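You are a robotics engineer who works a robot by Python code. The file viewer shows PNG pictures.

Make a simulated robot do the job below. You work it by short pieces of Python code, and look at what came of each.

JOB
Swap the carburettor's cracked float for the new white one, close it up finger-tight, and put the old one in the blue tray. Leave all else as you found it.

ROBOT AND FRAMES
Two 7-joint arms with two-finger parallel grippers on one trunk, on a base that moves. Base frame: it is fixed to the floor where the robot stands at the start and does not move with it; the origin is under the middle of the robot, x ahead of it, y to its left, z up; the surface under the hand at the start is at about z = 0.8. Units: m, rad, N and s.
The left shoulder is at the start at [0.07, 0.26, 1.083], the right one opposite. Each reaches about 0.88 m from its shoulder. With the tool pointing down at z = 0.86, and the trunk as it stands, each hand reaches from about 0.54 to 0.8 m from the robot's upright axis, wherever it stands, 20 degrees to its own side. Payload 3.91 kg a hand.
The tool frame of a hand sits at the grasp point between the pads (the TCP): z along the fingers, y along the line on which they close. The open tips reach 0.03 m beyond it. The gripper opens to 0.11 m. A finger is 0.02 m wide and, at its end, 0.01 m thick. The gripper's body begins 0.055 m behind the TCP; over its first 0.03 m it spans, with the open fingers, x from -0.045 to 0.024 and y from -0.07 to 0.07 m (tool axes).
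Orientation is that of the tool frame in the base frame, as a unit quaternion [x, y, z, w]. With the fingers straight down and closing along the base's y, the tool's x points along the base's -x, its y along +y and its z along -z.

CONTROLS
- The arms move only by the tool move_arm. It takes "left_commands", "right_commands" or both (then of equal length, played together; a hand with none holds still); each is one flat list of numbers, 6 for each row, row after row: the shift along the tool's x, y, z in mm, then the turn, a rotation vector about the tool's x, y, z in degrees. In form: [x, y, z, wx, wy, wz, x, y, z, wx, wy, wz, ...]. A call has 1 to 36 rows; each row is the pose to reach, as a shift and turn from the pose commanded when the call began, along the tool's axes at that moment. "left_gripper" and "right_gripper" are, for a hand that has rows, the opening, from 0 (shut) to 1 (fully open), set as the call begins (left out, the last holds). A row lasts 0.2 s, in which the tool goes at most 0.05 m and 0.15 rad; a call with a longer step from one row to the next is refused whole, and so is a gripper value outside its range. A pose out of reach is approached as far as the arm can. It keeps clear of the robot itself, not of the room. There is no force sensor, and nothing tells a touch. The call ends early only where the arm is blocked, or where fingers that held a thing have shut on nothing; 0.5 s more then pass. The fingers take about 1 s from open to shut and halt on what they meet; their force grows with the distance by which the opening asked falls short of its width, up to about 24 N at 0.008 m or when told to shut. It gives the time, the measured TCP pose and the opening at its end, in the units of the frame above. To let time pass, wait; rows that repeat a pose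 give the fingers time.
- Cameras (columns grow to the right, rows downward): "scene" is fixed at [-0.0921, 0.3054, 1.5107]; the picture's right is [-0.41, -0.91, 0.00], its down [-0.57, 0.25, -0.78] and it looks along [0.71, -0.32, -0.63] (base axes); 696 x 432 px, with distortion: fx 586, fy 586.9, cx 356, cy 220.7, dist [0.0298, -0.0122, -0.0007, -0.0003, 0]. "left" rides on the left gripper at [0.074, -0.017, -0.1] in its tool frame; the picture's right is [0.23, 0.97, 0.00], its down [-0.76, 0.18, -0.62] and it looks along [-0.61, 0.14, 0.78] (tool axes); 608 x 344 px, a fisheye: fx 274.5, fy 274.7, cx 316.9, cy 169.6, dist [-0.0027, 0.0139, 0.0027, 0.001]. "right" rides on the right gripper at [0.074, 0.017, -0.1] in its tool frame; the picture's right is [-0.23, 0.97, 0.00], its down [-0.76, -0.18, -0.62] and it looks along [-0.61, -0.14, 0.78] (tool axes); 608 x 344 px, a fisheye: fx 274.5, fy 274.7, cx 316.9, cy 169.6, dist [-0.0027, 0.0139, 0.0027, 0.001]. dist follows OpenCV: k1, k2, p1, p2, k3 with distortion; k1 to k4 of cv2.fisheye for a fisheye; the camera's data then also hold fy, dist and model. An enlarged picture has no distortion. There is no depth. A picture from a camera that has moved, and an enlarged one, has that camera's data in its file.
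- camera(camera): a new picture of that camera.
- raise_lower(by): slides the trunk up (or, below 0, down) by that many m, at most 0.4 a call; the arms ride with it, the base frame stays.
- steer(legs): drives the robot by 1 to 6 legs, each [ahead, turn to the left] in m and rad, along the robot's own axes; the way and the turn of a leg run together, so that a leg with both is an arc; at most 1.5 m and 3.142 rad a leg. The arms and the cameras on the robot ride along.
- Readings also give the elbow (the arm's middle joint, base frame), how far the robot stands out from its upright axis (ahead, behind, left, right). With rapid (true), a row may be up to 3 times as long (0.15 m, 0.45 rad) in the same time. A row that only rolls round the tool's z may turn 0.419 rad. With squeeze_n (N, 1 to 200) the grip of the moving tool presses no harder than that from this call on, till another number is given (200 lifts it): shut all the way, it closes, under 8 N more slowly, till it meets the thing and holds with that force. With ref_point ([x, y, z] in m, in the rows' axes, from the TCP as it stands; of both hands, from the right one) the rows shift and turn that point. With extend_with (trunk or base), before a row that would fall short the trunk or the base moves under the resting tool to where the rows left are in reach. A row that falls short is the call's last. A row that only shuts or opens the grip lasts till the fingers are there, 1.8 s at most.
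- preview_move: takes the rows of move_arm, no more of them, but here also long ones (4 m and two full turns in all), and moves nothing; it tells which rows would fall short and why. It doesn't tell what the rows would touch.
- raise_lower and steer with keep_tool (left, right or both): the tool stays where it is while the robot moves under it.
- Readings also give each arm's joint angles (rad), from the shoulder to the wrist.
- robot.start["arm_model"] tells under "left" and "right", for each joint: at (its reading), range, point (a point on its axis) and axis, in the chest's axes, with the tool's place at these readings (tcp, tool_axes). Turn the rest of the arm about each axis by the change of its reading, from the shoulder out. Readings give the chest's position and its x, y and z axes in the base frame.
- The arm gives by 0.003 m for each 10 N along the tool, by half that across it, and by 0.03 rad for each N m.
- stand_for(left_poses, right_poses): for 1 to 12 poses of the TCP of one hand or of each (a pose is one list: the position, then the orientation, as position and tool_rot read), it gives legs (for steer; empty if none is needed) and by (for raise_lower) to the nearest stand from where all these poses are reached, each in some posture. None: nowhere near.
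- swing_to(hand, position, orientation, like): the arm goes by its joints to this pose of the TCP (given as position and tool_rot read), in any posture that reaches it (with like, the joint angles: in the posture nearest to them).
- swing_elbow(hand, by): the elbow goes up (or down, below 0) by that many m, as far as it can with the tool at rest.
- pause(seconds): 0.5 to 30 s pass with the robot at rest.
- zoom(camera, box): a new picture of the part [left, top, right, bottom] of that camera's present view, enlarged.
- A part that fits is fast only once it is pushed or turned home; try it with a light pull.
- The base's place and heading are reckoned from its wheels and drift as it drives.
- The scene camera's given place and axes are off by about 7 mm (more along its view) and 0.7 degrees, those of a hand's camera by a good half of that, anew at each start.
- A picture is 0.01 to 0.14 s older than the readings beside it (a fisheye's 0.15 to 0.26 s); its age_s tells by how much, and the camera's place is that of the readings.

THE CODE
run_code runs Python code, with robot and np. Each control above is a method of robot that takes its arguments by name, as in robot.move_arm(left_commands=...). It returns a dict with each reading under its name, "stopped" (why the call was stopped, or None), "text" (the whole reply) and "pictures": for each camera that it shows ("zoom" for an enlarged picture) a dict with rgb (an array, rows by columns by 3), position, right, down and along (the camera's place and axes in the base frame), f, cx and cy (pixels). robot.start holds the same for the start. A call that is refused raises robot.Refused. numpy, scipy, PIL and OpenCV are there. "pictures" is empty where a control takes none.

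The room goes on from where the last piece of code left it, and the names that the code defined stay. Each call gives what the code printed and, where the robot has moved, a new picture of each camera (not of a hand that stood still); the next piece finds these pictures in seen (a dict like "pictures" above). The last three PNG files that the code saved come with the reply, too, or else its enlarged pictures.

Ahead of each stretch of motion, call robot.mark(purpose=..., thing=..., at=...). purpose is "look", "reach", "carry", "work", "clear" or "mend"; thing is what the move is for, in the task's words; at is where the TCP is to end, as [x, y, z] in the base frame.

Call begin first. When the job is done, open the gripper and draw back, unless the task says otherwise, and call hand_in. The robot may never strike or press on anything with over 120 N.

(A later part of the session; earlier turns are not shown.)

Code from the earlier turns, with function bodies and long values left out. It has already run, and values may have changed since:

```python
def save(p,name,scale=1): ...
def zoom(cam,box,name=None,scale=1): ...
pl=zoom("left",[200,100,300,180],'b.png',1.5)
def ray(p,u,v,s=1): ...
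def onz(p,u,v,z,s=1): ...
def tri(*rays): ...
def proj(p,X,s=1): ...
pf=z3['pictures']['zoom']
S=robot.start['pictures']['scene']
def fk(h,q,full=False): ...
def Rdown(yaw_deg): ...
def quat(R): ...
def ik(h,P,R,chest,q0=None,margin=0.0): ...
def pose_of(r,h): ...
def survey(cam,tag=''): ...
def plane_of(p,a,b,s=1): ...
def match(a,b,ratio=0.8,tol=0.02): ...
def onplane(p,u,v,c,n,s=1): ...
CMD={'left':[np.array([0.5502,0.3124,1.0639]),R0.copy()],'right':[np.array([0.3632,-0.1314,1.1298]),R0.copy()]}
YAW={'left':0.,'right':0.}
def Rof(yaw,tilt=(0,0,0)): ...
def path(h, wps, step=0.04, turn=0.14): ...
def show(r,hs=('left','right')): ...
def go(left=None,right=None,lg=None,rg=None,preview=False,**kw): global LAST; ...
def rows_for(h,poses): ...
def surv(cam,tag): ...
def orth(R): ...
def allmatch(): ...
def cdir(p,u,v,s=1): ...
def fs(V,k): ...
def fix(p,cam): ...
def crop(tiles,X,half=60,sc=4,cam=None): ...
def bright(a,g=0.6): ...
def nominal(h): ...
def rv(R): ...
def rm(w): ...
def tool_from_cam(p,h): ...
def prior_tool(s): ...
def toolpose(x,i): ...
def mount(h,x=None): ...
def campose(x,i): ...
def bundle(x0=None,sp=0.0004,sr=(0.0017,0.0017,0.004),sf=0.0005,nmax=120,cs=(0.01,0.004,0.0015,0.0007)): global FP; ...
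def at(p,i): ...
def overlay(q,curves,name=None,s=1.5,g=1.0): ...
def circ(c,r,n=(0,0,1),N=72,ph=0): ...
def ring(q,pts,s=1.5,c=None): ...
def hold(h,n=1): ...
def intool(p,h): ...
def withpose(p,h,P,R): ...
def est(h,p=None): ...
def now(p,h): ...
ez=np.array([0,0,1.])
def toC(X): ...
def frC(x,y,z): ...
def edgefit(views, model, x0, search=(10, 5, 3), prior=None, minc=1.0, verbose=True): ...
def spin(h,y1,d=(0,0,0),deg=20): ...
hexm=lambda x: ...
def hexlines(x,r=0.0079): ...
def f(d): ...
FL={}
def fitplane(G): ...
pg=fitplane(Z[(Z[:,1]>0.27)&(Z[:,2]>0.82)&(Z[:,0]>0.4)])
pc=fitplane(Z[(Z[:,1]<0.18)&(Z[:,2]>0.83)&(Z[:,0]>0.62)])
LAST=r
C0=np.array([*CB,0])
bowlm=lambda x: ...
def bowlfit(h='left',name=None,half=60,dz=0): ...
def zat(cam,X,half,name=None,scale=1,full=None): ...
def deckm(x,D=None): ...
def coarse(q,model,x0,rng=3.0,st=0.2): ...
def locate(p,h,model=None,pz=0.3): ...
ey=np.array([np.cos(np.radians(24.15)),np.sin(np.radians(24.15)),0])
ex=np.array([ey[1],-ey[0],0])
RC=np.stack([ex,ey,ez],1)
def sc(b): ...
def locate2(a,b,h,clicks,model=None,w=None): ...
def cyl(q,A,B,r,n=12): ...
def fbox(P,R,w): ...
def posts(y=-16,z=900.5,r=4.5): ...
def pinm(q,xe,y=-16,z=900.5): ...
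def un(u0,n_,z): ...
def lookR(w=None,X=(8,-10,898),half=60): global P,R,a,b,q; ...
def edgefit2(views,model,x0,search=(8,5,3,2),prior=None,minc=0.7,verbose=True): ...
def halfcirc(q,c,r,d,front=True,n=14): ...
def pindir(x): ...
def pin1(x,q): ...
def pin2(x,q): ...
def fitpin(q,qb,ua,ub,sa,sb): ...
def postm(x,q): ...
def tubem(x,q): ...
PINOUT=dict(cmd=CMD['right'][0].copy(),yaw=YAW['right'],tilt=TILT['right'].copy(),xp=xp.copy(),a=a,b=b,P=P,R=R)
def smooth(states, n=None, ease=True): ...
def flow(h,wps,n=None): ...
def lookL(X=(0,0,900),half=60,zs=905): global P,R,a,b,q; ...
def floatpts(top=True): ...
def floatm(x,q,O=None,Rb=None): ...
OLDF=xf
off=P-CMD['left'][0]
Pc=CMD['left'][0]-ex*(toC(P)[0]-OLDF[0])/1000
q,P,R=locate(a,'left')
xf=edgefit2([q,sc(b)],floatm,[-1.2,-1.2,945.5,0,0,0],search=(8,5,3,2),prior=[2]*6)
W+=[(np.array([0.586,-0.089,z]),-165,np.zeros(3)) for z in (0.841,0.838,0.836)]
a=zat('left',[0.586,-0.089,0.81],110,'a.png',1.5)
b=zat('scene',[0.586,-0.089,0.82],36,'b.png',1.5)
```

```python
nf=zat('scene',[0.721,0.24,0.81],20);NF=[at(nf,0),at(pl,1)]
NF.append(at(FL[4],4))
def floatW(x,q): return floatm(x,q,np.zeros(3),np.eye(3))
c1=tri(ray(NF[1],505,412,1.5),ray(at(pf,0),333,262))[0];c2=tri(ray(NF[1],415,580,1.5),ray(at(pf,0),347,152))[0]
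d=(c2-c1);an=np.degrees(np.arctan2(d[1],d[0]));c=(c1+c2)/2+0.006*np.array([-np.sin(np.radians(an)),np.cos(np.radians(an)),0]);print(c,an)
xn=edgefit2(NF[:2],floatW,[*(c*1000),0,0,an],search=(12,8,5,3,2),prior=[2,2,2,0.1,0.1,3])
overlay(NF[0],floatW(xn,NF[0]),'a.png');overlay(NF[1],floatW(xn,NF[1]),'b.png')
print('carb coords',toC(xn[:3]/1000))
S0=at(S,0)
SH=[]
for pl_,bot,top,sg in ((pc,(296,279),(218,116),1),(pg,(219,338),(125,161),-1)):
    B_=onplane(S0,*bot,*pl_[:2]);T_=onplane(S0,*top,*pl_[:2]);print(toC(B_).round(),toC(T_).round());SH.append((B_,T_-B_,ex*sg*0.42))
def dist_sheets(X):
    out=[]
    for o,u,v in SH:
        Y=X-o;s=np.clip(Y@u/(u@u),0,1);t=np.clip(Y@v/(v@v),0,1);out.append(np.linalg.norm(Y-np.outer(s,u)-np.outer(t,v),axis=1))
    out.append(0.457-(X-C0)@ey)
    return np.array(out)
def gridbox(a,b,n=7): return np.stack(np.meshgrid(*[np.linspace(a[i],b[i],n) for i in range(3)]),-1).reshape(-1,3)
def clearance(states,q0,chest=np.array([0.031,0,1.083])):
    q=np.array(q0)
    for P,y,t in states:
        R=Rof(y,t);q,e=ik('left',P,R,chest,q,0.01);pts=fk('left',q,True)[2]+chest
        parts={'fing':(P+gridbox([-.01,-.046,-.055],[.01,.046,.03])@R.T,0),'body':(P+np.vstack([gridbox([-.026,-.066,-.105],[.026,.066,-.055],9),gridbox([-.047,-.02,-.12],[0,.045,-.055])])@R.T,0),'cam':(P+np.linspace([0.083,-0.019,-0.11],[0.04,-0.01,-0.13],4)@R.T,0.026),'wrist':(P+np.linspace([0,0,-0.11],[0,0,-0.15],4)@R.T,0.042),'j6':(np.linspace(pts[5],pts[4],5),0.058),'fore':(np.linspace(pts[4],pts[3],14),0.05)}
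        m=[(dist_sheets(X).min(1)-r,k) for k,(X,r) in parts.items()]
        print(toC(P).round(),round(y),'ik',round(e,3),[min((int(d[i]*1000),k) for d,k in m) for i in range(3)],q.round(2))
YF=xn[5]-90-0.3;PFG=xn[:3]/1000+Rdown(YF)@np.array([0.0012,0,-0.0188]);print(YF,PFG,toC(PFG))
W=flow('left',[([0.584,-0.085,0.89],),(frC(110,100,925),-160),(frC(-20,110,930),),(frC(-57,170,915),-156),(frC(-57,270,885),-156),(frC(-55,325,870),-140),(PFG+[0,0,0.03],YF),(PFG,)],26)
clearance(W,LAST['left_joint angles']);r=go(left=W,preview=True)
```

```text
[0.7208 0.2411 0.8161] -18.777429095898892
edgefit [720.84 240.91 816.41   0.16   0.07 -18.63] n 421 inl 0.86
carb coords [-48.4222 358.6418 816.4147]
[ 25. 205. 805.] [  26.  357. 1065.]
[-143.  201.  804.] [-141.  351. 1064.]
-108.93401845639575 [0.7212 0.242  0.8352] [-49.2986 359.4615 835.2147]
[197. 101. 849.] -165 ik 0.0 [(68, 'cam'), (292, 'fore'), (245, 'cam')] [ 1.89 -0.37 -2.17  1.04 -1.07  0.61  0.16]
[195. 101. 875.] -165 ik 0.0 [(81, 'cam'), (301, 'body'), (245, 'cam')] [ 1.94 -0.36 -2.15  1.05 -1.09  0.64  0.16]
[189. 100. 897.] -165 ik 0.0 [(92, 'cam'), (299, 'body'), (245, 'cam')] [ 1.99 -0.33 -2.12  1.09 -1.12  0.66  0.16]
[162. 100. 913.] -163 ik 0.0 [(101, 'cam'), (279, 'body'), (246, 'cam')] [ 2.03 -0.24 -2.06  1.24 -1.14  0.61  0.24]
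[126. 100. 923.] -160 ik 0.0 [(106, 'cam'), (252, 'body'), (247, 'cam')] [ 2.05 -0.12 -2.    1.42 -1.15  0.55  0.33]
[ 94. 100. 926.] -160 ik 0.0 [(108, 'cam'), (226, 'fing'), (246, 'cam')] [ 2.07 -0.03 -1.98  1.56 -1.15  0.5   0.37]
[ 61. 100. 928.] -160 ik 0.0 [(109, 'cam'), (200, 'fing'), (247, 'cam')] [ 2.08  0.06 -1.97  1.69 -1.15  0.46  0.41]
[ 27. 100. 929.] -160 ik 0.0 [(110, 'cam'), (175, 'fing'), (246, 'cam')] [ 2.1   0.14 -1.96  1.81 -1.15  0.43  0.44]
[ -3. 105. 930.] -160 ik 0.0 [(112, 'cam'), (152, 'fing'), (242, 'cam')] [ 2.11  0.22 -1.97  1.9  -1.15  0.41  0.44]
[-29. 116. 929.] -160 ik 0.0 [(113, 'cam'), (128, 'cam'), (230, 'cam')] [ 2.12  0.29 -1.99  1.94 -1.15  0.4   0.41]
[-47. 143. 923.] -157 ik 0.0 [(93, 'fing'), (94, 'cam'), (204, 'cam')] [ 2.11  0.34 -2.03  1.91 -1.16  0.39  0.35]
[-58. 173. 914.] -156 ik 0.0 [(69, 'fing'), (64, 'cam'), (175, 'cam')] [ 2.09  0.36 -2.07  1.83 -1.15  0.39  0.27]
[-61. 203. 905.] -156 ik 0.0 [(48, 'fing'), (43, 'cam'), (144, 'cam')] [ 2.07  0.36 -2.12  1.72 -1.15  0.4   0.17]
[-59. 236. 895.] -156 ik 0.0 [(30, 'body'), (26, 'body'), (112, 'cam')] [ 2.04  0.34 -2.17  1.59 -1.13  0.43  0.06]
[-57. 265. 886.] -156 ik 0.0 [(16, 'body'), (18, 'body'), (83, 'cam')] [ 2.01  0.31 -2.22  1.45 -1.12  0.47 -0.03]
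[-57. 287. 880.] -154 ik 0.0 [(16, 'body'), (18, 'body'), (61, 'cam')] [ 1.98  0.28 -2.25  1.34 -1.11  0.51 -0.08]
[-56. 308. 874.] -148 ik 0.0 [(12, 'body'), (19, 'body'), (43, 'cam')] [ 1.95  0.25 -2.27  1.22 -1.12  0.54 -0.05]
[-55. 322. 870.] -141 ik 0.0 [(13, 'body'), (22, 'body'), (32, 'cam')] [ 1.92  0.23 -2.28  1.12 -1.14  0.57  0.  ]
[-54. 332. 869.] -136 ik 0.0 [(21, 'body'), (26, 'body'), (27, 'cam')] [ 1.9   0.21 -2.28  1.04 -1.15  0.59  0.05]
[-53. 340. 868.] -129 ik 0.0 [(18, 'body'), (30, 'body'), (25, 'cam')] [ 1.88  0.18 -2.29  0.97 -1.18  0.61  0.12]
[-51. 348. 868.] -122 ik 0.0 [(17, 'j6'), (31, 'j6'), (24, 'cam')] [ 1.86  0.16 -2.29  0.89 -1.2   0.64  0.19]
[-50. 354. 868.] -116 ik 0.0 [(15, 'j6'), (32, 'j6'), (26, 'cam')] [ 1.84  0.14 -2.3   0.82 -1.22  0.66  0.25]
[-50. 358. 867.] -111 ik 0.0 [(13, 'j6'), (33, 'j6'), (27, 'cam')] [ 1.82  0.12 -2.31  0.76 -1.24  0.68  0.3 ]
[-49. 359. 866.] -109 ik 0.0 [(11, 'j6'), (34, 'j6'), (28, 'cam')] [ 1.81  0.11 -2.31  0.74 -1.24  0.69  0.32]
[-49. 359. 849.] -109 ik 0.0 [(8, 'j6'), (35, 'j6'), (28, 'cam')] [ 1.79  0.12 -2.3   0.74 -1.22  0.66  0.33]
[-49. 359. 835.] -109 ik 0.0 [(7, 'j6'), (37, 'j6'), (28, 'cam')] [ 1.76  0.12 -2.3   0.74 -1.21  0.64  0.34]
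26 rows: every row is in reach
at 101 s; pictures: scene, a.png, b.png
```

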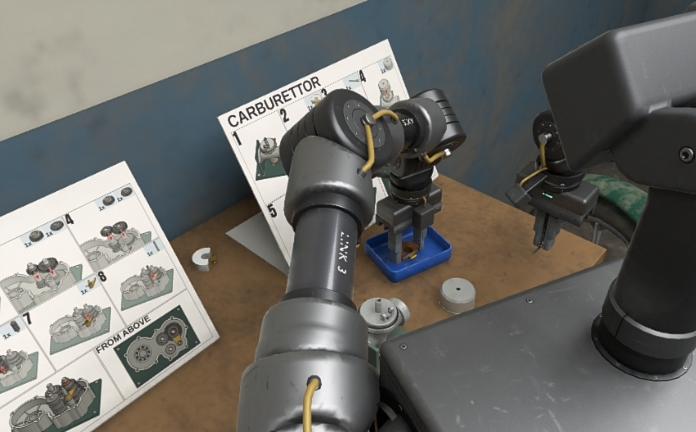

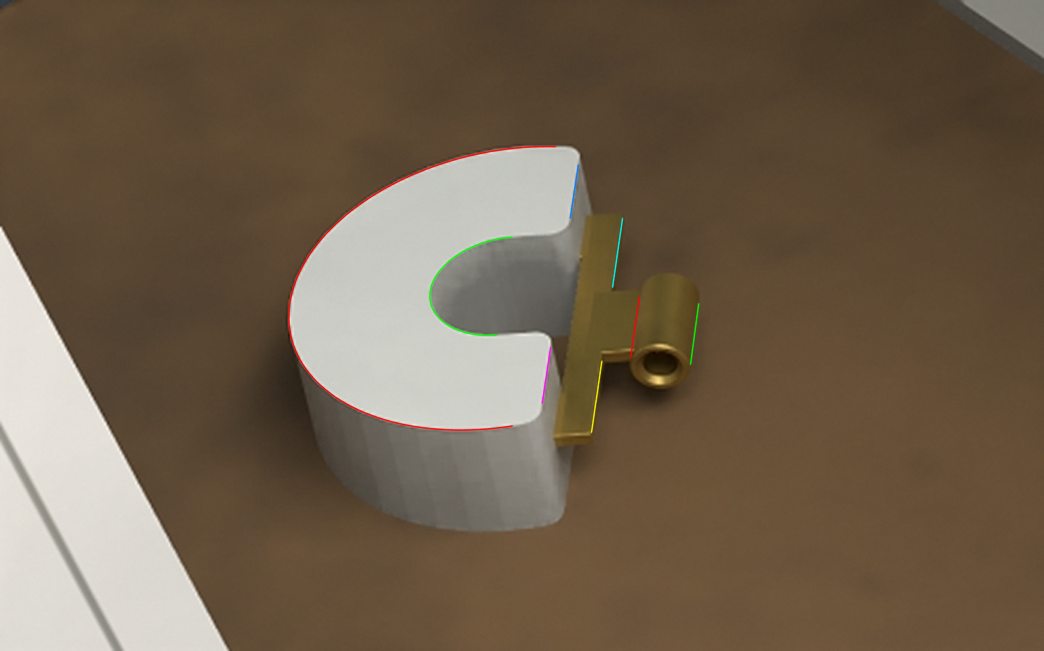

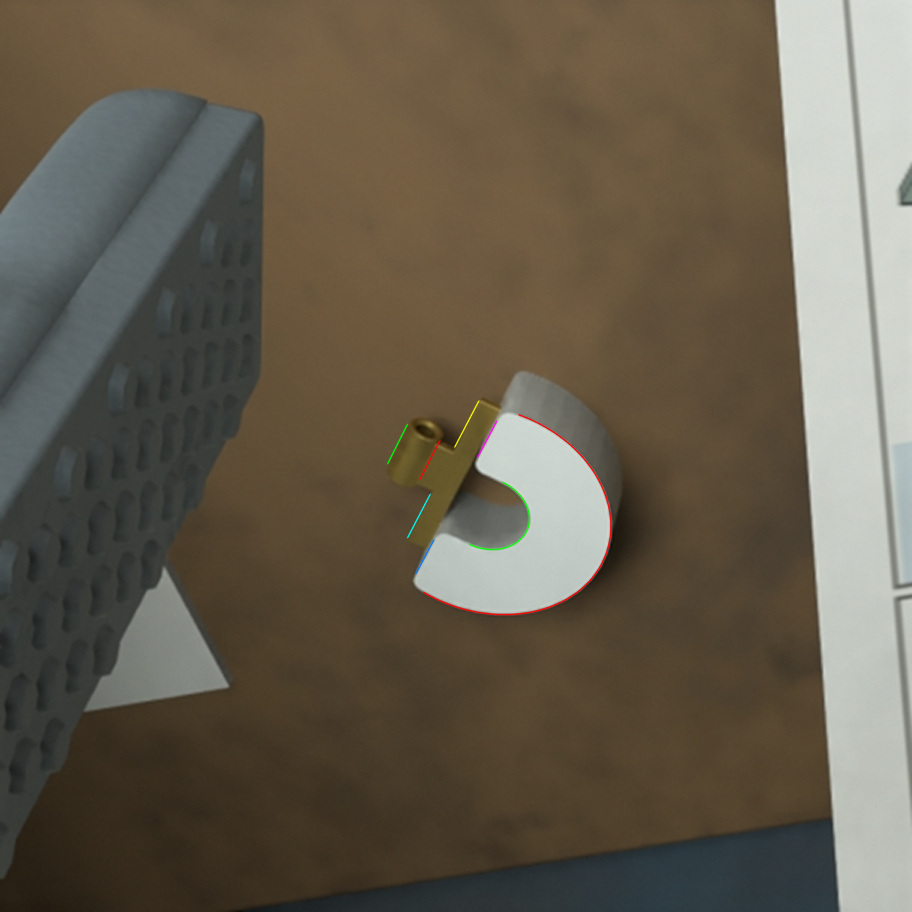

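```python
robot.mark(purpose='clear',thing='cracked float',at=[0.584,-0.085,0.89])
go(left=hold('left'),lg=0.062,squeeze_n=200)
robot.mark(purpose='reach',thing='new white float',at=PFG.tolist())
W=flow('left',[([0.584,-0.085,0.89],),(frC(110,100,925),-160),(frC(-15,112,930),),(frC(-57,170,915),-156),(frC(-58,215,902),-156)],13)
go(left=W)
def armcurves(h):
    pts=fk(h,np.array(LAST[h+'_joint angles']),True)[2]+np.array(LAST['chest position']);P,R=est(h)
    v=S0['position']-pts[4]
    box=np.array([P+R@np.array(c) for c in [(.026,.066,-.055),(.026,-.066,-.055),(-.026,-.066,-.055),(-.026,.066,-.055),(.026,.066,-.055)]])
    return [circ(pts[4],0.058,v),circ(pts[5],0.058,v),box,circ(P+R@np.array([0.083,-0.019,-0.11]),0.026,v)]+[np.array([o,o+u]) for o,u,_ in SH]
b=zoom('scene',[110,90,400,330]);overlay(at(b,0),armcurves('left'),'b.png')
a=zoom('left',[30,0,578,60]);overlay(now(a,'left'),[np.linspace(o,o+u*0.5,10) for o,u,_ in SH]+floatW(xn,now(a,'left')),'a.png');
```

```text
t 101.5 stopped None chest [0.0309, -0.0, 1.0837]
left [ 0.5876 -0.0903  0.8357] err mm [ 1.6 -1.3 -0.3] rot err deg [-0.26  0.2   0.17] w 0.0615 q [1.866, -0.374, -2.185, 1.016, -1.059, 0.606, 0.157]
t 104.5 stopped None chest [0.0311, 0.0002, 1.0832]
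left [0.5864 0.19   0.9008] err mm [ 0.5 -0.9 -1.2] rot err deg [-0.02  0.11 -0.1 ] w 0.0615 q [2.035, 0.353, -2.101, 1.653, -1.178, 0.405, 0.11]
at 105 s; pictures: scene, left, b.png, a.png
```

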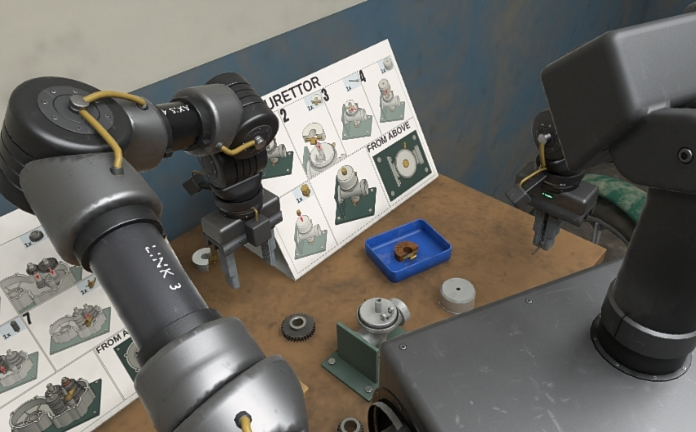

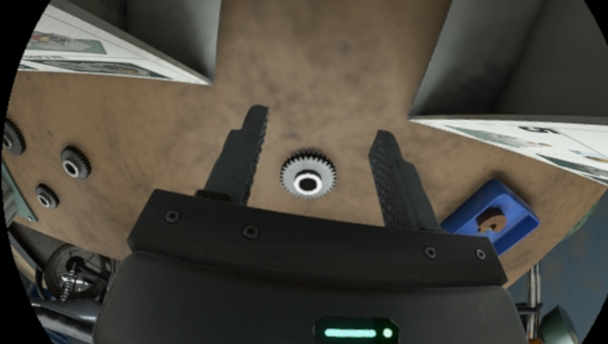

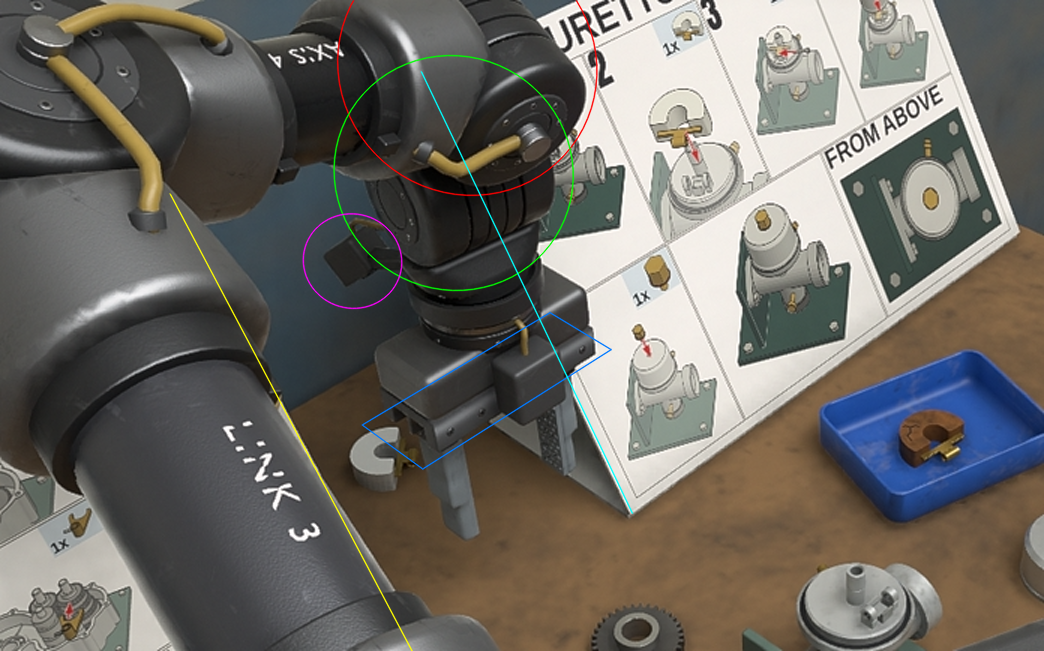

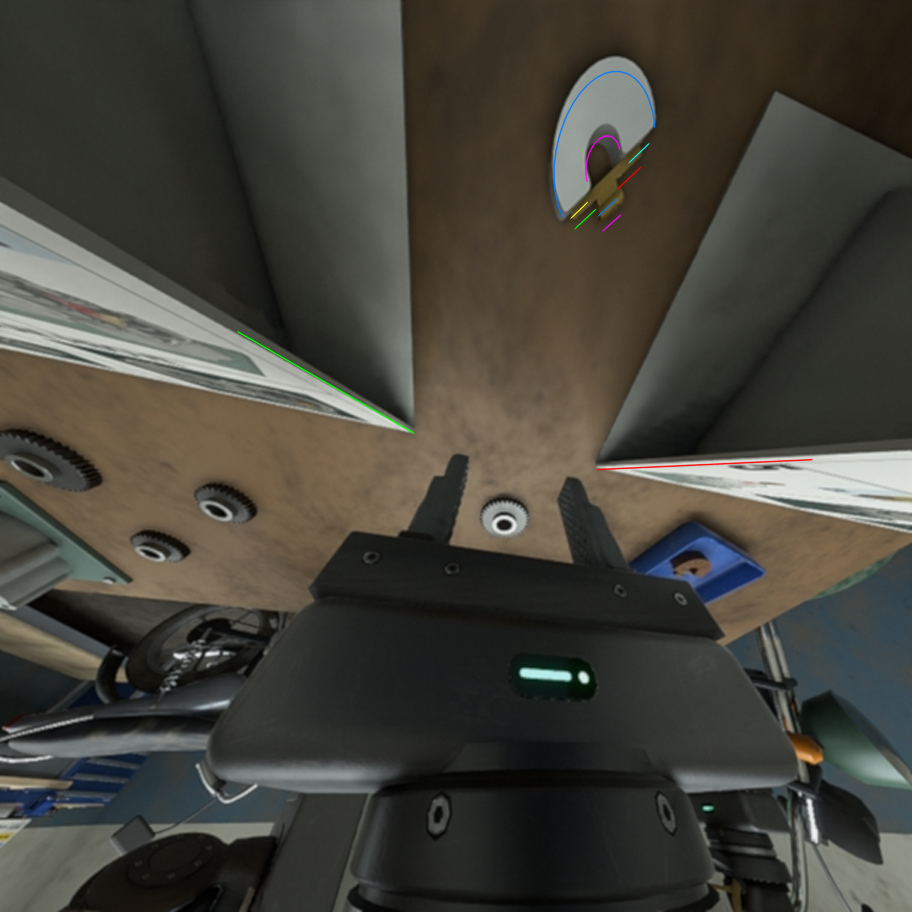

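```python
robot.mark(purpose='reach',thing='new white float',at=PFG.tolist())
W=flow('left',[(frC(-59,270,886),-156),(frC(-58,325,872),-140),(PFG+[0,0,0.025]+ey*0.001-ex*0.001,YF)],12)
go(left=W)
b=zoom('scene',[110,70,330,290]);overlay(at(b,0),armcurves('left'),'b.png')
a=zat('left',xn[:3]/1000,60);qa=now(a,'left')
xn2=coarse(qa,lambda x:floatW(x,qa),xn,rng=5,st=0.3);xn2=edgefit2([qa],floatW,xn2,prior=[3,3,1,0.1,0.1,3]);overlay(qa,floatW(xn2,qa),'a.png')
clearance(hold('left'),LAST['left_joint angles'])
```

```text
t 107.4 stopped None chest [0.0309, -0.0, 1.0833]
left [0.7231 0.2425 0.8584] err mm [ 1.4 -0.9 -1.8] rot err deg [-0.39  0.15  0.13] w 0.0615 q [1.785, 0.101, -2.297, 0.681, -1.265, 0.682, 0.278]
edgefit [722.88 241.22 815.01   0.2    0.07 -18.08] n 204 inl 0.78
[-50. 360. 860.] -109 ik 0.0 [(10, 'j6'), (33, 'j6'), (27, 'cam')] [ 1.79  0.11 -2.28  0.7  -1.27  0.66  0.29]
at 107 s; pictures: scene, left, b.png, a.png
```

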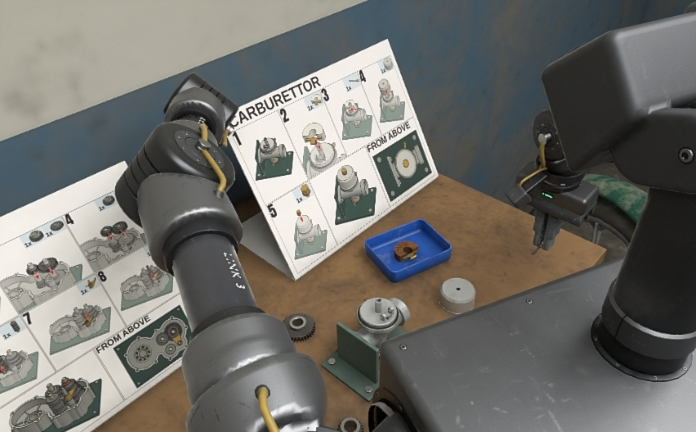

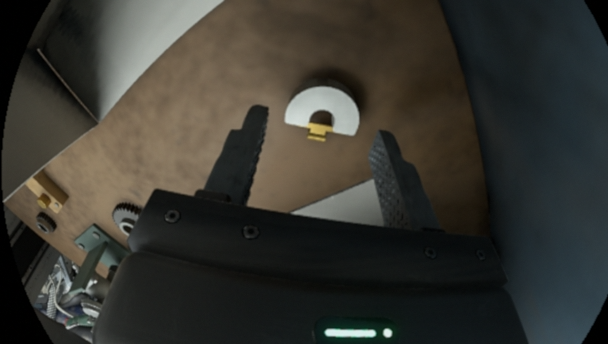

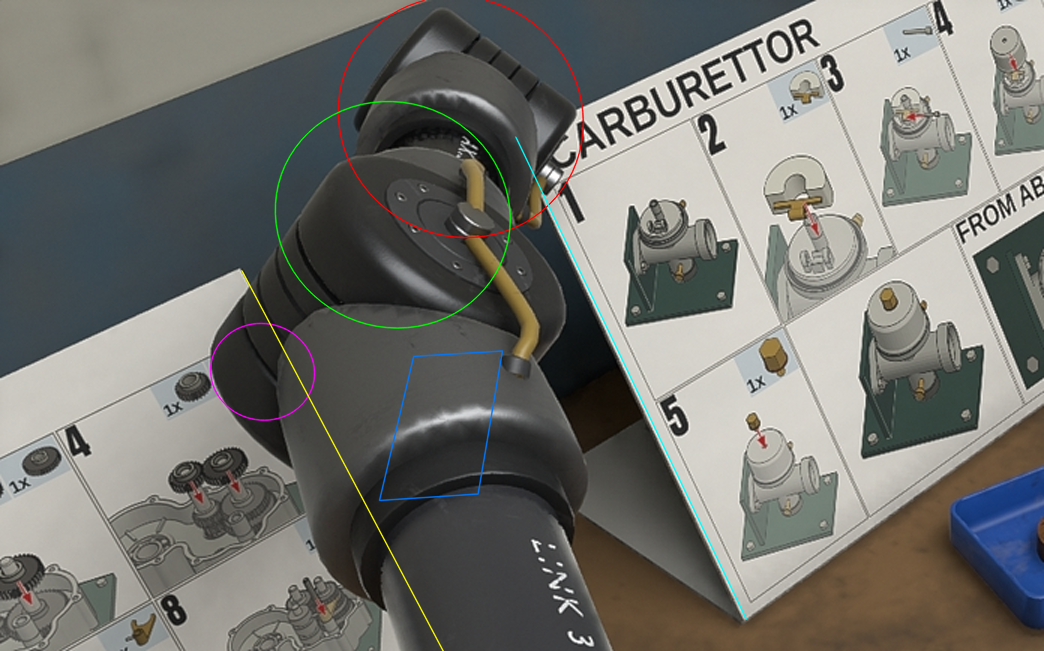

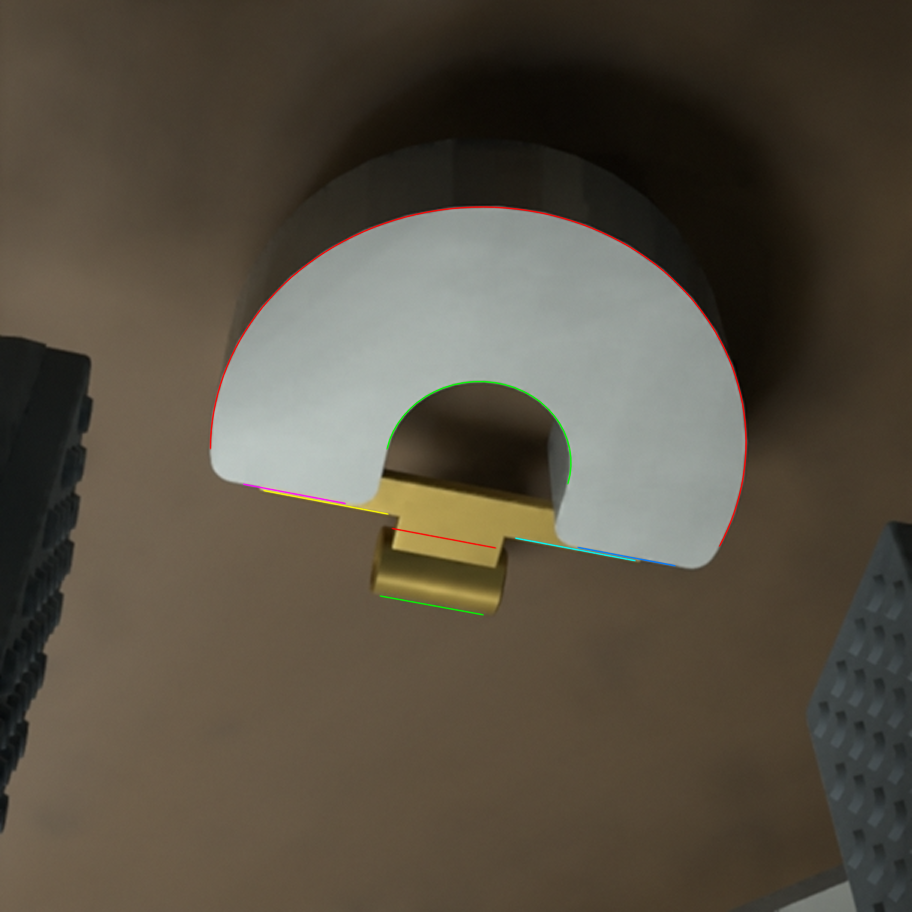

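```python
qj=np.array(LAST['left_joint angles']);ch=np.array(LAST['chest position'])
def axis5(qj):
    q2=qj.copy();q2[4]+=0.01;w=rv(fk('left',q2)[1]@fk('left',qj)[1].T);return w/np.linalg.norm(w)
p5=fk('left',qj,True)[2][4]+ch;ax=axis5(qj)
hub,e=tri(ray(at(b,0),555,180,1.5),(p5,ax));lh=(hub-p5)@ax;print(toC(p5).round(),toC(hub).round(),e,lh,dist_sheets(hub[None])[0])
Pe,Re=est('left',a);YF=xn2[5]-90
tgt=xn2[:3]/1000+Rdown(YF)@np.array([0.0012,0,-0.0192]);dP=tgt-Pe;dy=YF-(YAW['left']+np.degrees(rv(Re@CMD['left'][1].T))[2]);print(dP,dy)
qn,_=ik('left',CMD['left'][0]+dP,Rdown(YF),ch,qj);hub2=fk('left',qn,True)[2][4]+ch+axis5(qn)*lh;print(toC(hub2).round(),dist_sheets(hub2[None])[0])
if dist_sheets(hub2[None])[0,0]>0.012:
    robot.mark(purpose='reach',thing='new white float',at=(CMD['left'][0]+dP).tolist())
    PRE=CMD['left'][0].copy()
    go(left=path('left',[(CMD['left'][0]+dP,YAW['left']+dy,None,0.006)]))
    b=zoom('scene',[110,70,330,290]);overlay(at(b,0),armcurves('left'),'b.png')
    a=zat('left',xn[:3]/1000,70);qa=intool(a,'left')
    RT=np.array([[0,1,0],[1,0,0],[0,0,-1.]])
    def floatT(x,q): return floatm(x,q,np.zeros(3),RT)
    xt=coarse(qa,lambda x:floatT(np.r_[x[1],x[0],x[2:]],qa),[-1.2,0,-19.2,0,0,0]);xt=edgefit2([qa],floatT,np.r_[xt[1],xt[0],xt[2:]],prior=[3,3,1,0.1,0.1,3]);overlay(qa,floatT(xt,qa),'a.png')
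```

```text
[ -26.  321. 1109.] [  -3.  285. 1077.] [1.33, 1.33] 0.0527363949029377 [0.0736]
[ 0.001   0.     -0.0255] 0.7758922788223401
[  -6.  285. 1056.] [0.0656]
t 108.7 stopped None chest [0.0311, 0.0001, 1.0833]
left [0.7243 0.2418 0.8337] err mm [ 1.6 -1.6 -1.1] rot err deg [-0.45  0.24 -0.23] w 0.0615 q [1.74, 0.098, -2.29, 0.66, -1.237, 0.656, 0.293]
edgefit [ -0.79  -0.44 -19.48   0.38   0.01   0.01] n 182 inl 0.91
at 109 s; pictures: scene, left, b.png, a.png
```

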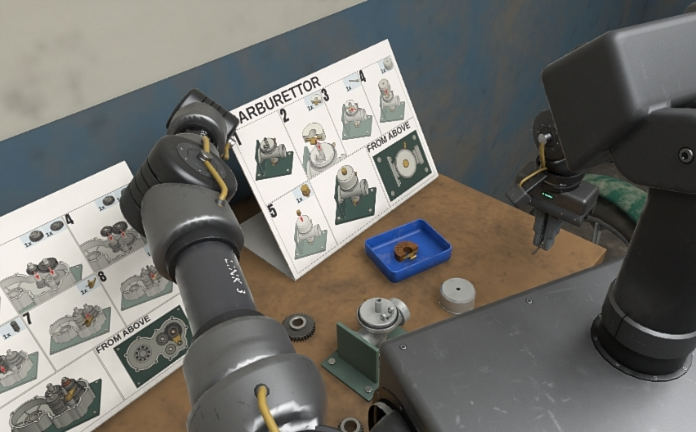

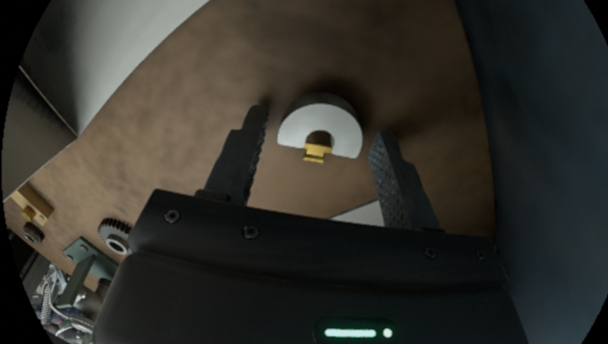

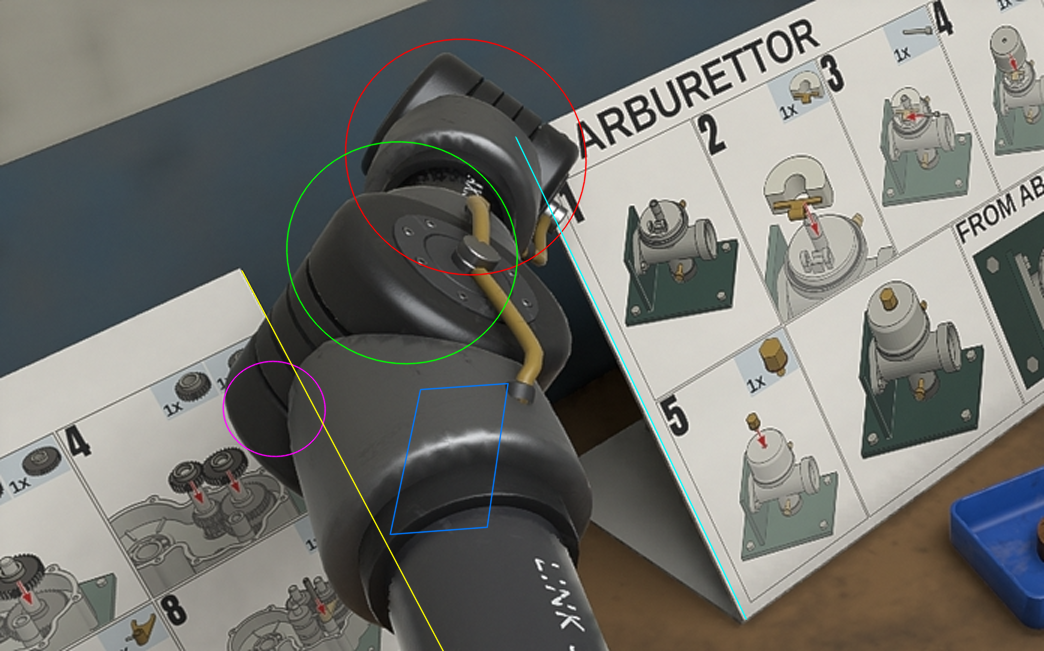

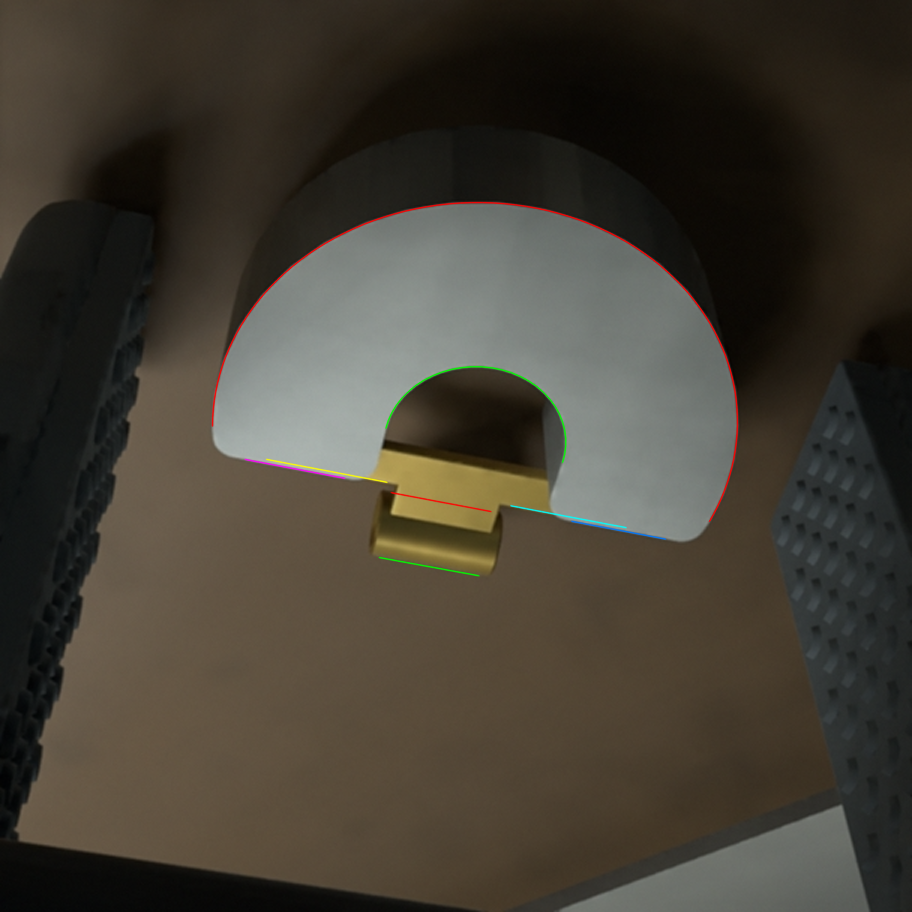

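```python
robot.mark(purpose='reach',thing='new white float',at=CMD['left'][0].tolist())
go(left=hold('left'),lg=0.0,squeeze_n=9)
a=zat('left',xn[:3]/1000,70);qa=intool(a,'left');xt=edgefit2([qa],floatT,np.r_[0.2,xt[1:]],prior=[3,3,1,0.3,0.1,3])
if 0.043<LAST['left_gripper_width']<0.0465:
    robot.mark(purpose='carry',thing='new white float to the carburettor',at=frC(0,1,928).tolist())
    W=flow('left',[(PRE+[0,0,0.002],),(frC(-58,325,872),-140),(frC(-59,270,886),-156),(frC(-58,215,905),-156),(frC(-42,120,950),),(frC(-3,10,961),),(frC(0,0,956),-156.1-xt[5])],24)
    clearance(W[:14],LAST['left_joint angles'])
    go(left=W)
    lookL((0,0,915),72,915)
    xf=edgefit2([q,sc(b)],floatm,np.r_[toC(P)+xt[:3],0,0,0],search=(8,5,3,2),prior=[2]*6)
    overlay(q,floatm(xf,q),'a.png',g=0.7);overlay(sc(b),floatm(xf,sc(b)),'b.png',g=0.7)
```

```text
t 110.8 stopped None chest [0.0309, 0.0002, 1.0833]
left [0.7235 0.243  0.8336] err mm [ 0.8 -0.4 -1.2] rot err deg [-0.39  0.14 -0.07] w 0.045 q [1.74, 0.098, -2.292, 0.66, -1.237, 0.658, 0.291]
edgefit [  0.12  -0.51 -19.45   0.45   0.03   0.47] n 171 inl 0.89
[-50. 361. 847.] -108 ik 0.0 [(7, 'j6'), (35, 'j6'), (28, 'cam')] [ 1.77  0.11 -2.28  0.69 -1.26  0.64  0.3 ]
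[-50. 360. 863.] -108 ik 0.0 [(10, 'j6'), (33, 'j6'), (28, 'cam')] [ 1.79  0.11 -2.28  0.7  -1.28  0.66  0.29]
[-51. 358. 865.] -110 ik 0.0 [(13, 'j6'), (32, 'j6'), (29, 'cam')] [ 1.8   0.12 -2.27  0.73 -1.28  0.65  0.28]
[-52. 355. 867.] -113 ik 0.0 [(15, 'j6'), (31, 'j6'), (28, 'cam')] [ 1.82  0.14 -2.26  0.78 -1.27  0.63  0.25]
[-53. 351. 868.] -118 ik 0.0 [(18, 'j6'), (30, 'j6'), (26, 'cam')] [ 1.83  0.16 -2.25  0.84 -1.25  0.61  0.2 ]
[-54. 345. 869.] -124 ik 0.0 [(21, 'j6'), (29, 'j6'), (25, 'cam')] [ 1.85  0.18 -2.25  0.9  -1.23  0.6   0.14]
[-55. 339. 869.] -130 ik 0.0 [(20, 'body'), (27, 'body'), (25, 'cam')] [ 1.87  0.2  -2.24  0.97 -1.21  0.58  0.08]
[-57. 332. 870.] -136 ik 0.0 [(24, 'body'), (24, 'body'), (27, 'cam')] [ 1.89  0.22 -2.24  1.04 -1.2   0.56  0.03]
[-58. 324. 872.] -141 ik 0.0 [(16, 'body'), (20, 'body'), (31, 'cam')] [ 1.9   0.24 -2.24  1.1  -1.18  0.55 -0.02]
[-59. 312. 875.] -146 ik 0.0 [(15, 'body'), (16, 'body'), (40, 'cam')] [ 1.93  0.26 -2.23  1.19 -1.17  0.53 -0.06]
[-59. 296. 879.] -152 ik 0.0 [(17, 'body'), (15, 'body'), (53, 'cam')] [ 1.95  0.28 -2.22  1.28 -1.16  0.5  -0.1 ]
[-59. 277. 884.] -156 ik 0.0 [(18, 'body'), (16, 'body'), (70, 'cam')] [ 1.98  0.31 -2.19  1.38 -1.15  0.47 -0.09]
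[-59. 256. 890.] -156 ik 0.0 [(19, 'body'), (16, 'body'), (92, 'cam')] [ 2.    0.33 -2.16  1.49 -1.16  0.44 -0.02]
[-59. 228. 900.] -156 ik 0.0 [(37, 'body'), (34, 'body'), (119, 'cam')] [ 2.03  0.35 -2.12  1.61 -1.17  0.41  0.07]
t 116.1 stopped None chest [0.0309, -0.0003, 1.0829]
left [0.415  0.0501 0.9568] err mm [1.6 0.1 0.8] rot err deg [-0.09  0.45 -0.  ] w 0.045 q [2.155, 0.148, -1.763, 2.135, -1.161, 0.438, 0.859]
edgefit [ 0.33  -0.3   -0.627] n 371 inl 0.72
left true TCP (carb) [  0.15   0.69 957.07] minus cmd [0.15 0.69 1.07]
edgefit [  0.28  -0.29 937.01  -0.11   0.34  -0.38] n 327 inl 0.82
at 116 s; pictures: scene, left, a.png, b.png
```

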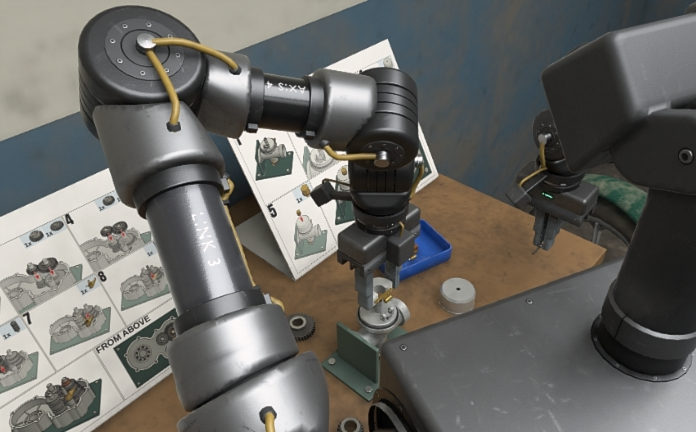

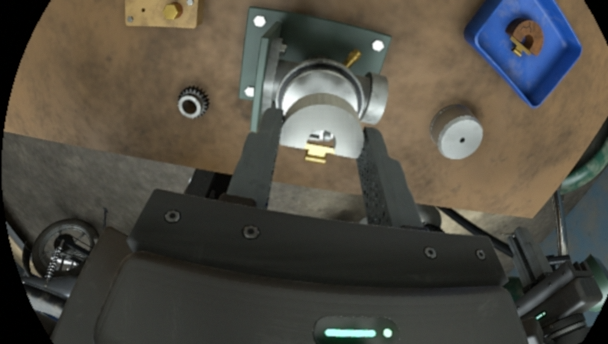

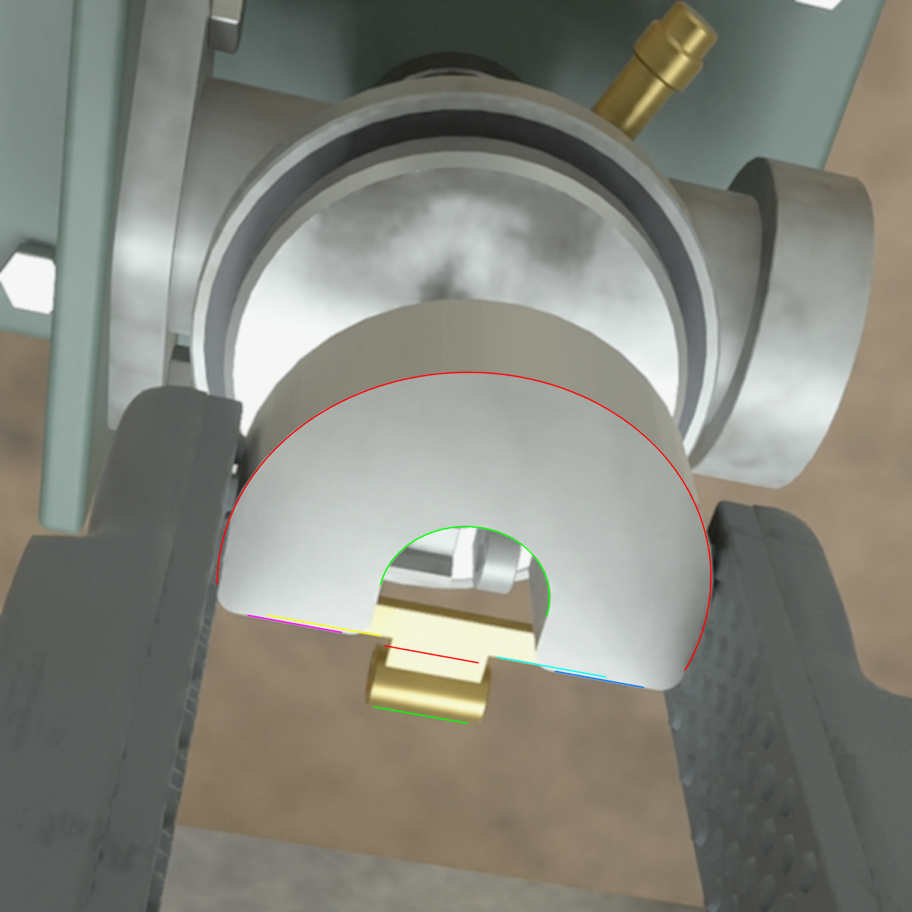

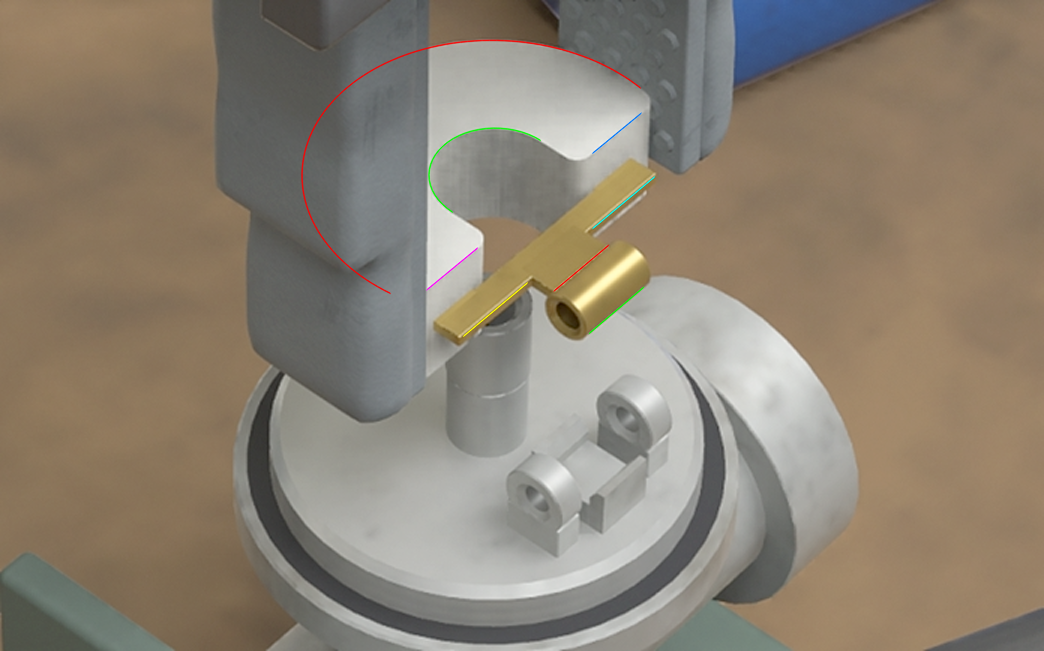

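```python
Pc=CMD['left'][0]
d=RC@(np.array([-0.3,-1.0,918.5])-xf[:3])/1000
robot.mark(purpose='carry',thing='new white float to the carburettor',at=frC(0,1,928).tolist())
go(left=path('left',[(Pc+[d[0],d[1],-0.005],YAW['left']-xf[5],None,0.003),(Pc+d,None,None,0.003)]))
def lookF(z):
    global xf
    lookL((0,-3,903),60,905)
    xf=edgefit2([q,sc(b)],floatm,np.r_[toC(P)+xt[:3]+[0,-0.4,-0.5],0,0,0],search=(8,5,3,2),prior=[2]*6)
lookF(918)
```

```text
t 117.9 stopped None chest [0.0308, -0.0001, 1.0829]
left [0.4128 0.0484 0.9369] err mm [ 0.3 -1.8 -0.6] rot err deg [-0.27  0.18 -0.16] w 0.045 q [2.117, 0.138, -1.778, 2.15, -1.155, 0.38, 0.881]
edgefit [-0.293  0.521 -0.926] n 370 inl 0.59
left true TCP (carb) [  1.08  -0.73 938.37] minus cmd [ 1.66 -0.01  0.87]
edgefit [  1.22  -1.47 918.58   0.31   0.18  -0.1 ] n 326 inl 0.8
at 118 s; pictures: scene, left, a.png, b.png
```

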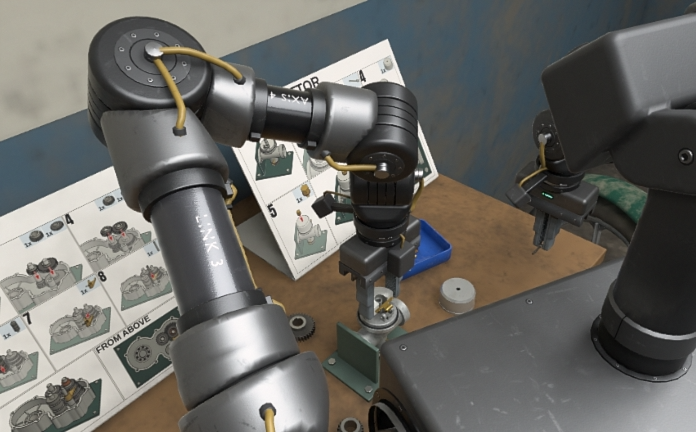

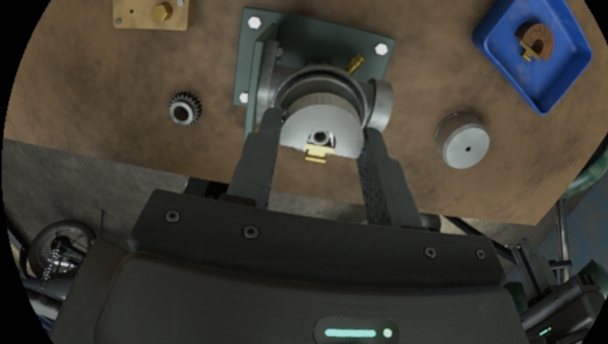

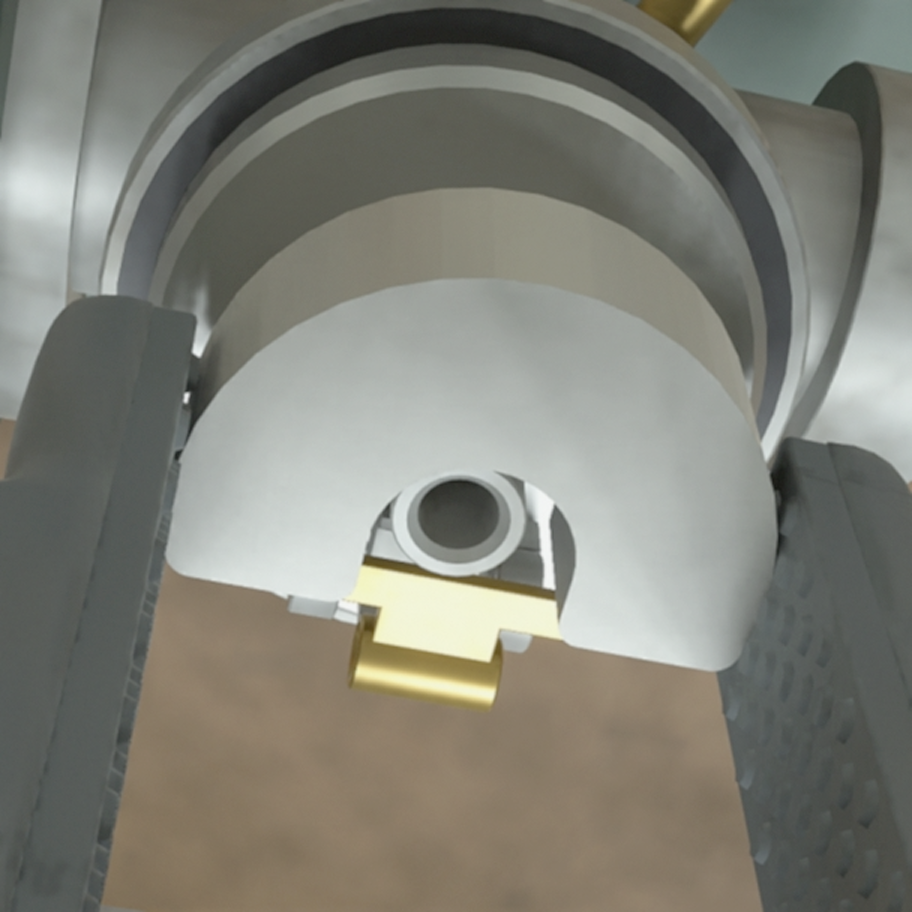

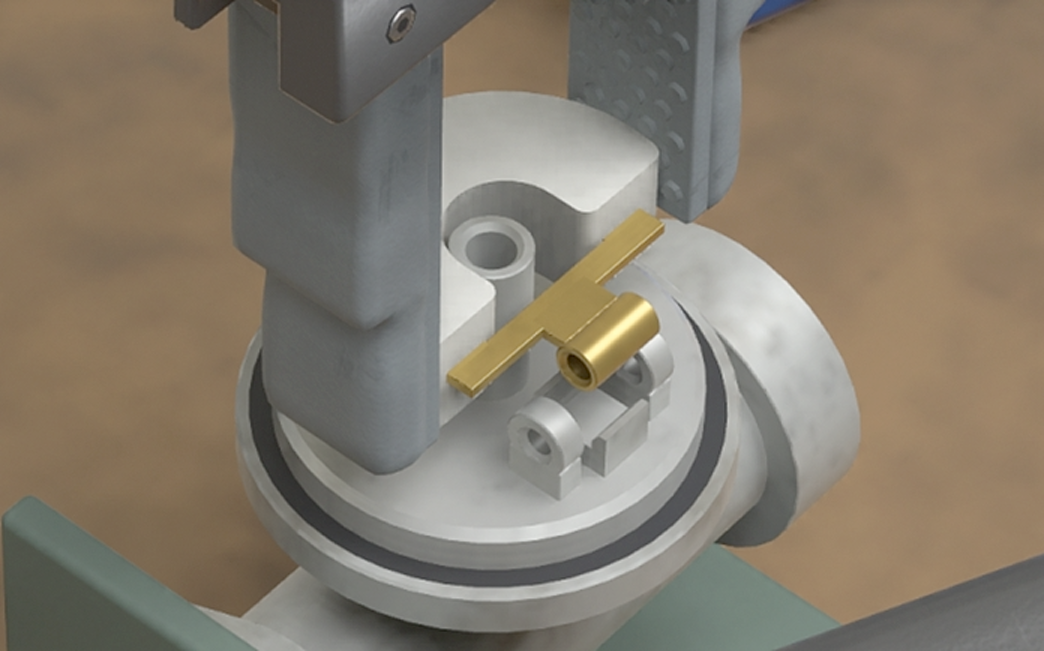

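```python
def moveF(t,step=0.0015):
    d=RC@(np.array(t)-xf[:3])/1000
    go(left=path('left',[(CMD['left'][0]+d,None,None,step)]));lookF(0)
robot.mark(purpose='carry',thing='new white float to the carburettor',at=frC(0,1,928).tolist())
moveF([-0.2,-0.25,916.6])
```

```text
t 118.5 stopped None chest [0.0308, 0.0, 1.0829]
left [0.4147 0.0516 0.9351] err mm [ 1.7 -0.4 -0.4] rot err deg [-0.27  0.18 -0.16] w 0.045 q [2.114, 0.143, -1.782, 2.155, -1.155, 0.375, 0.878]
edgefit [-0.288  2.074 -0.618] n 382 inl 0.62
left true TCP (carb) [  0.15   0.46 936.27] minus cmd [ 2.15 -0.05  0.76]
edgefit [  0.3   -0.19 916.7    0.49   0.11  -0.13] n 280 inl 0.8
at 118 s; pictures: scene, a.png, b.png
```

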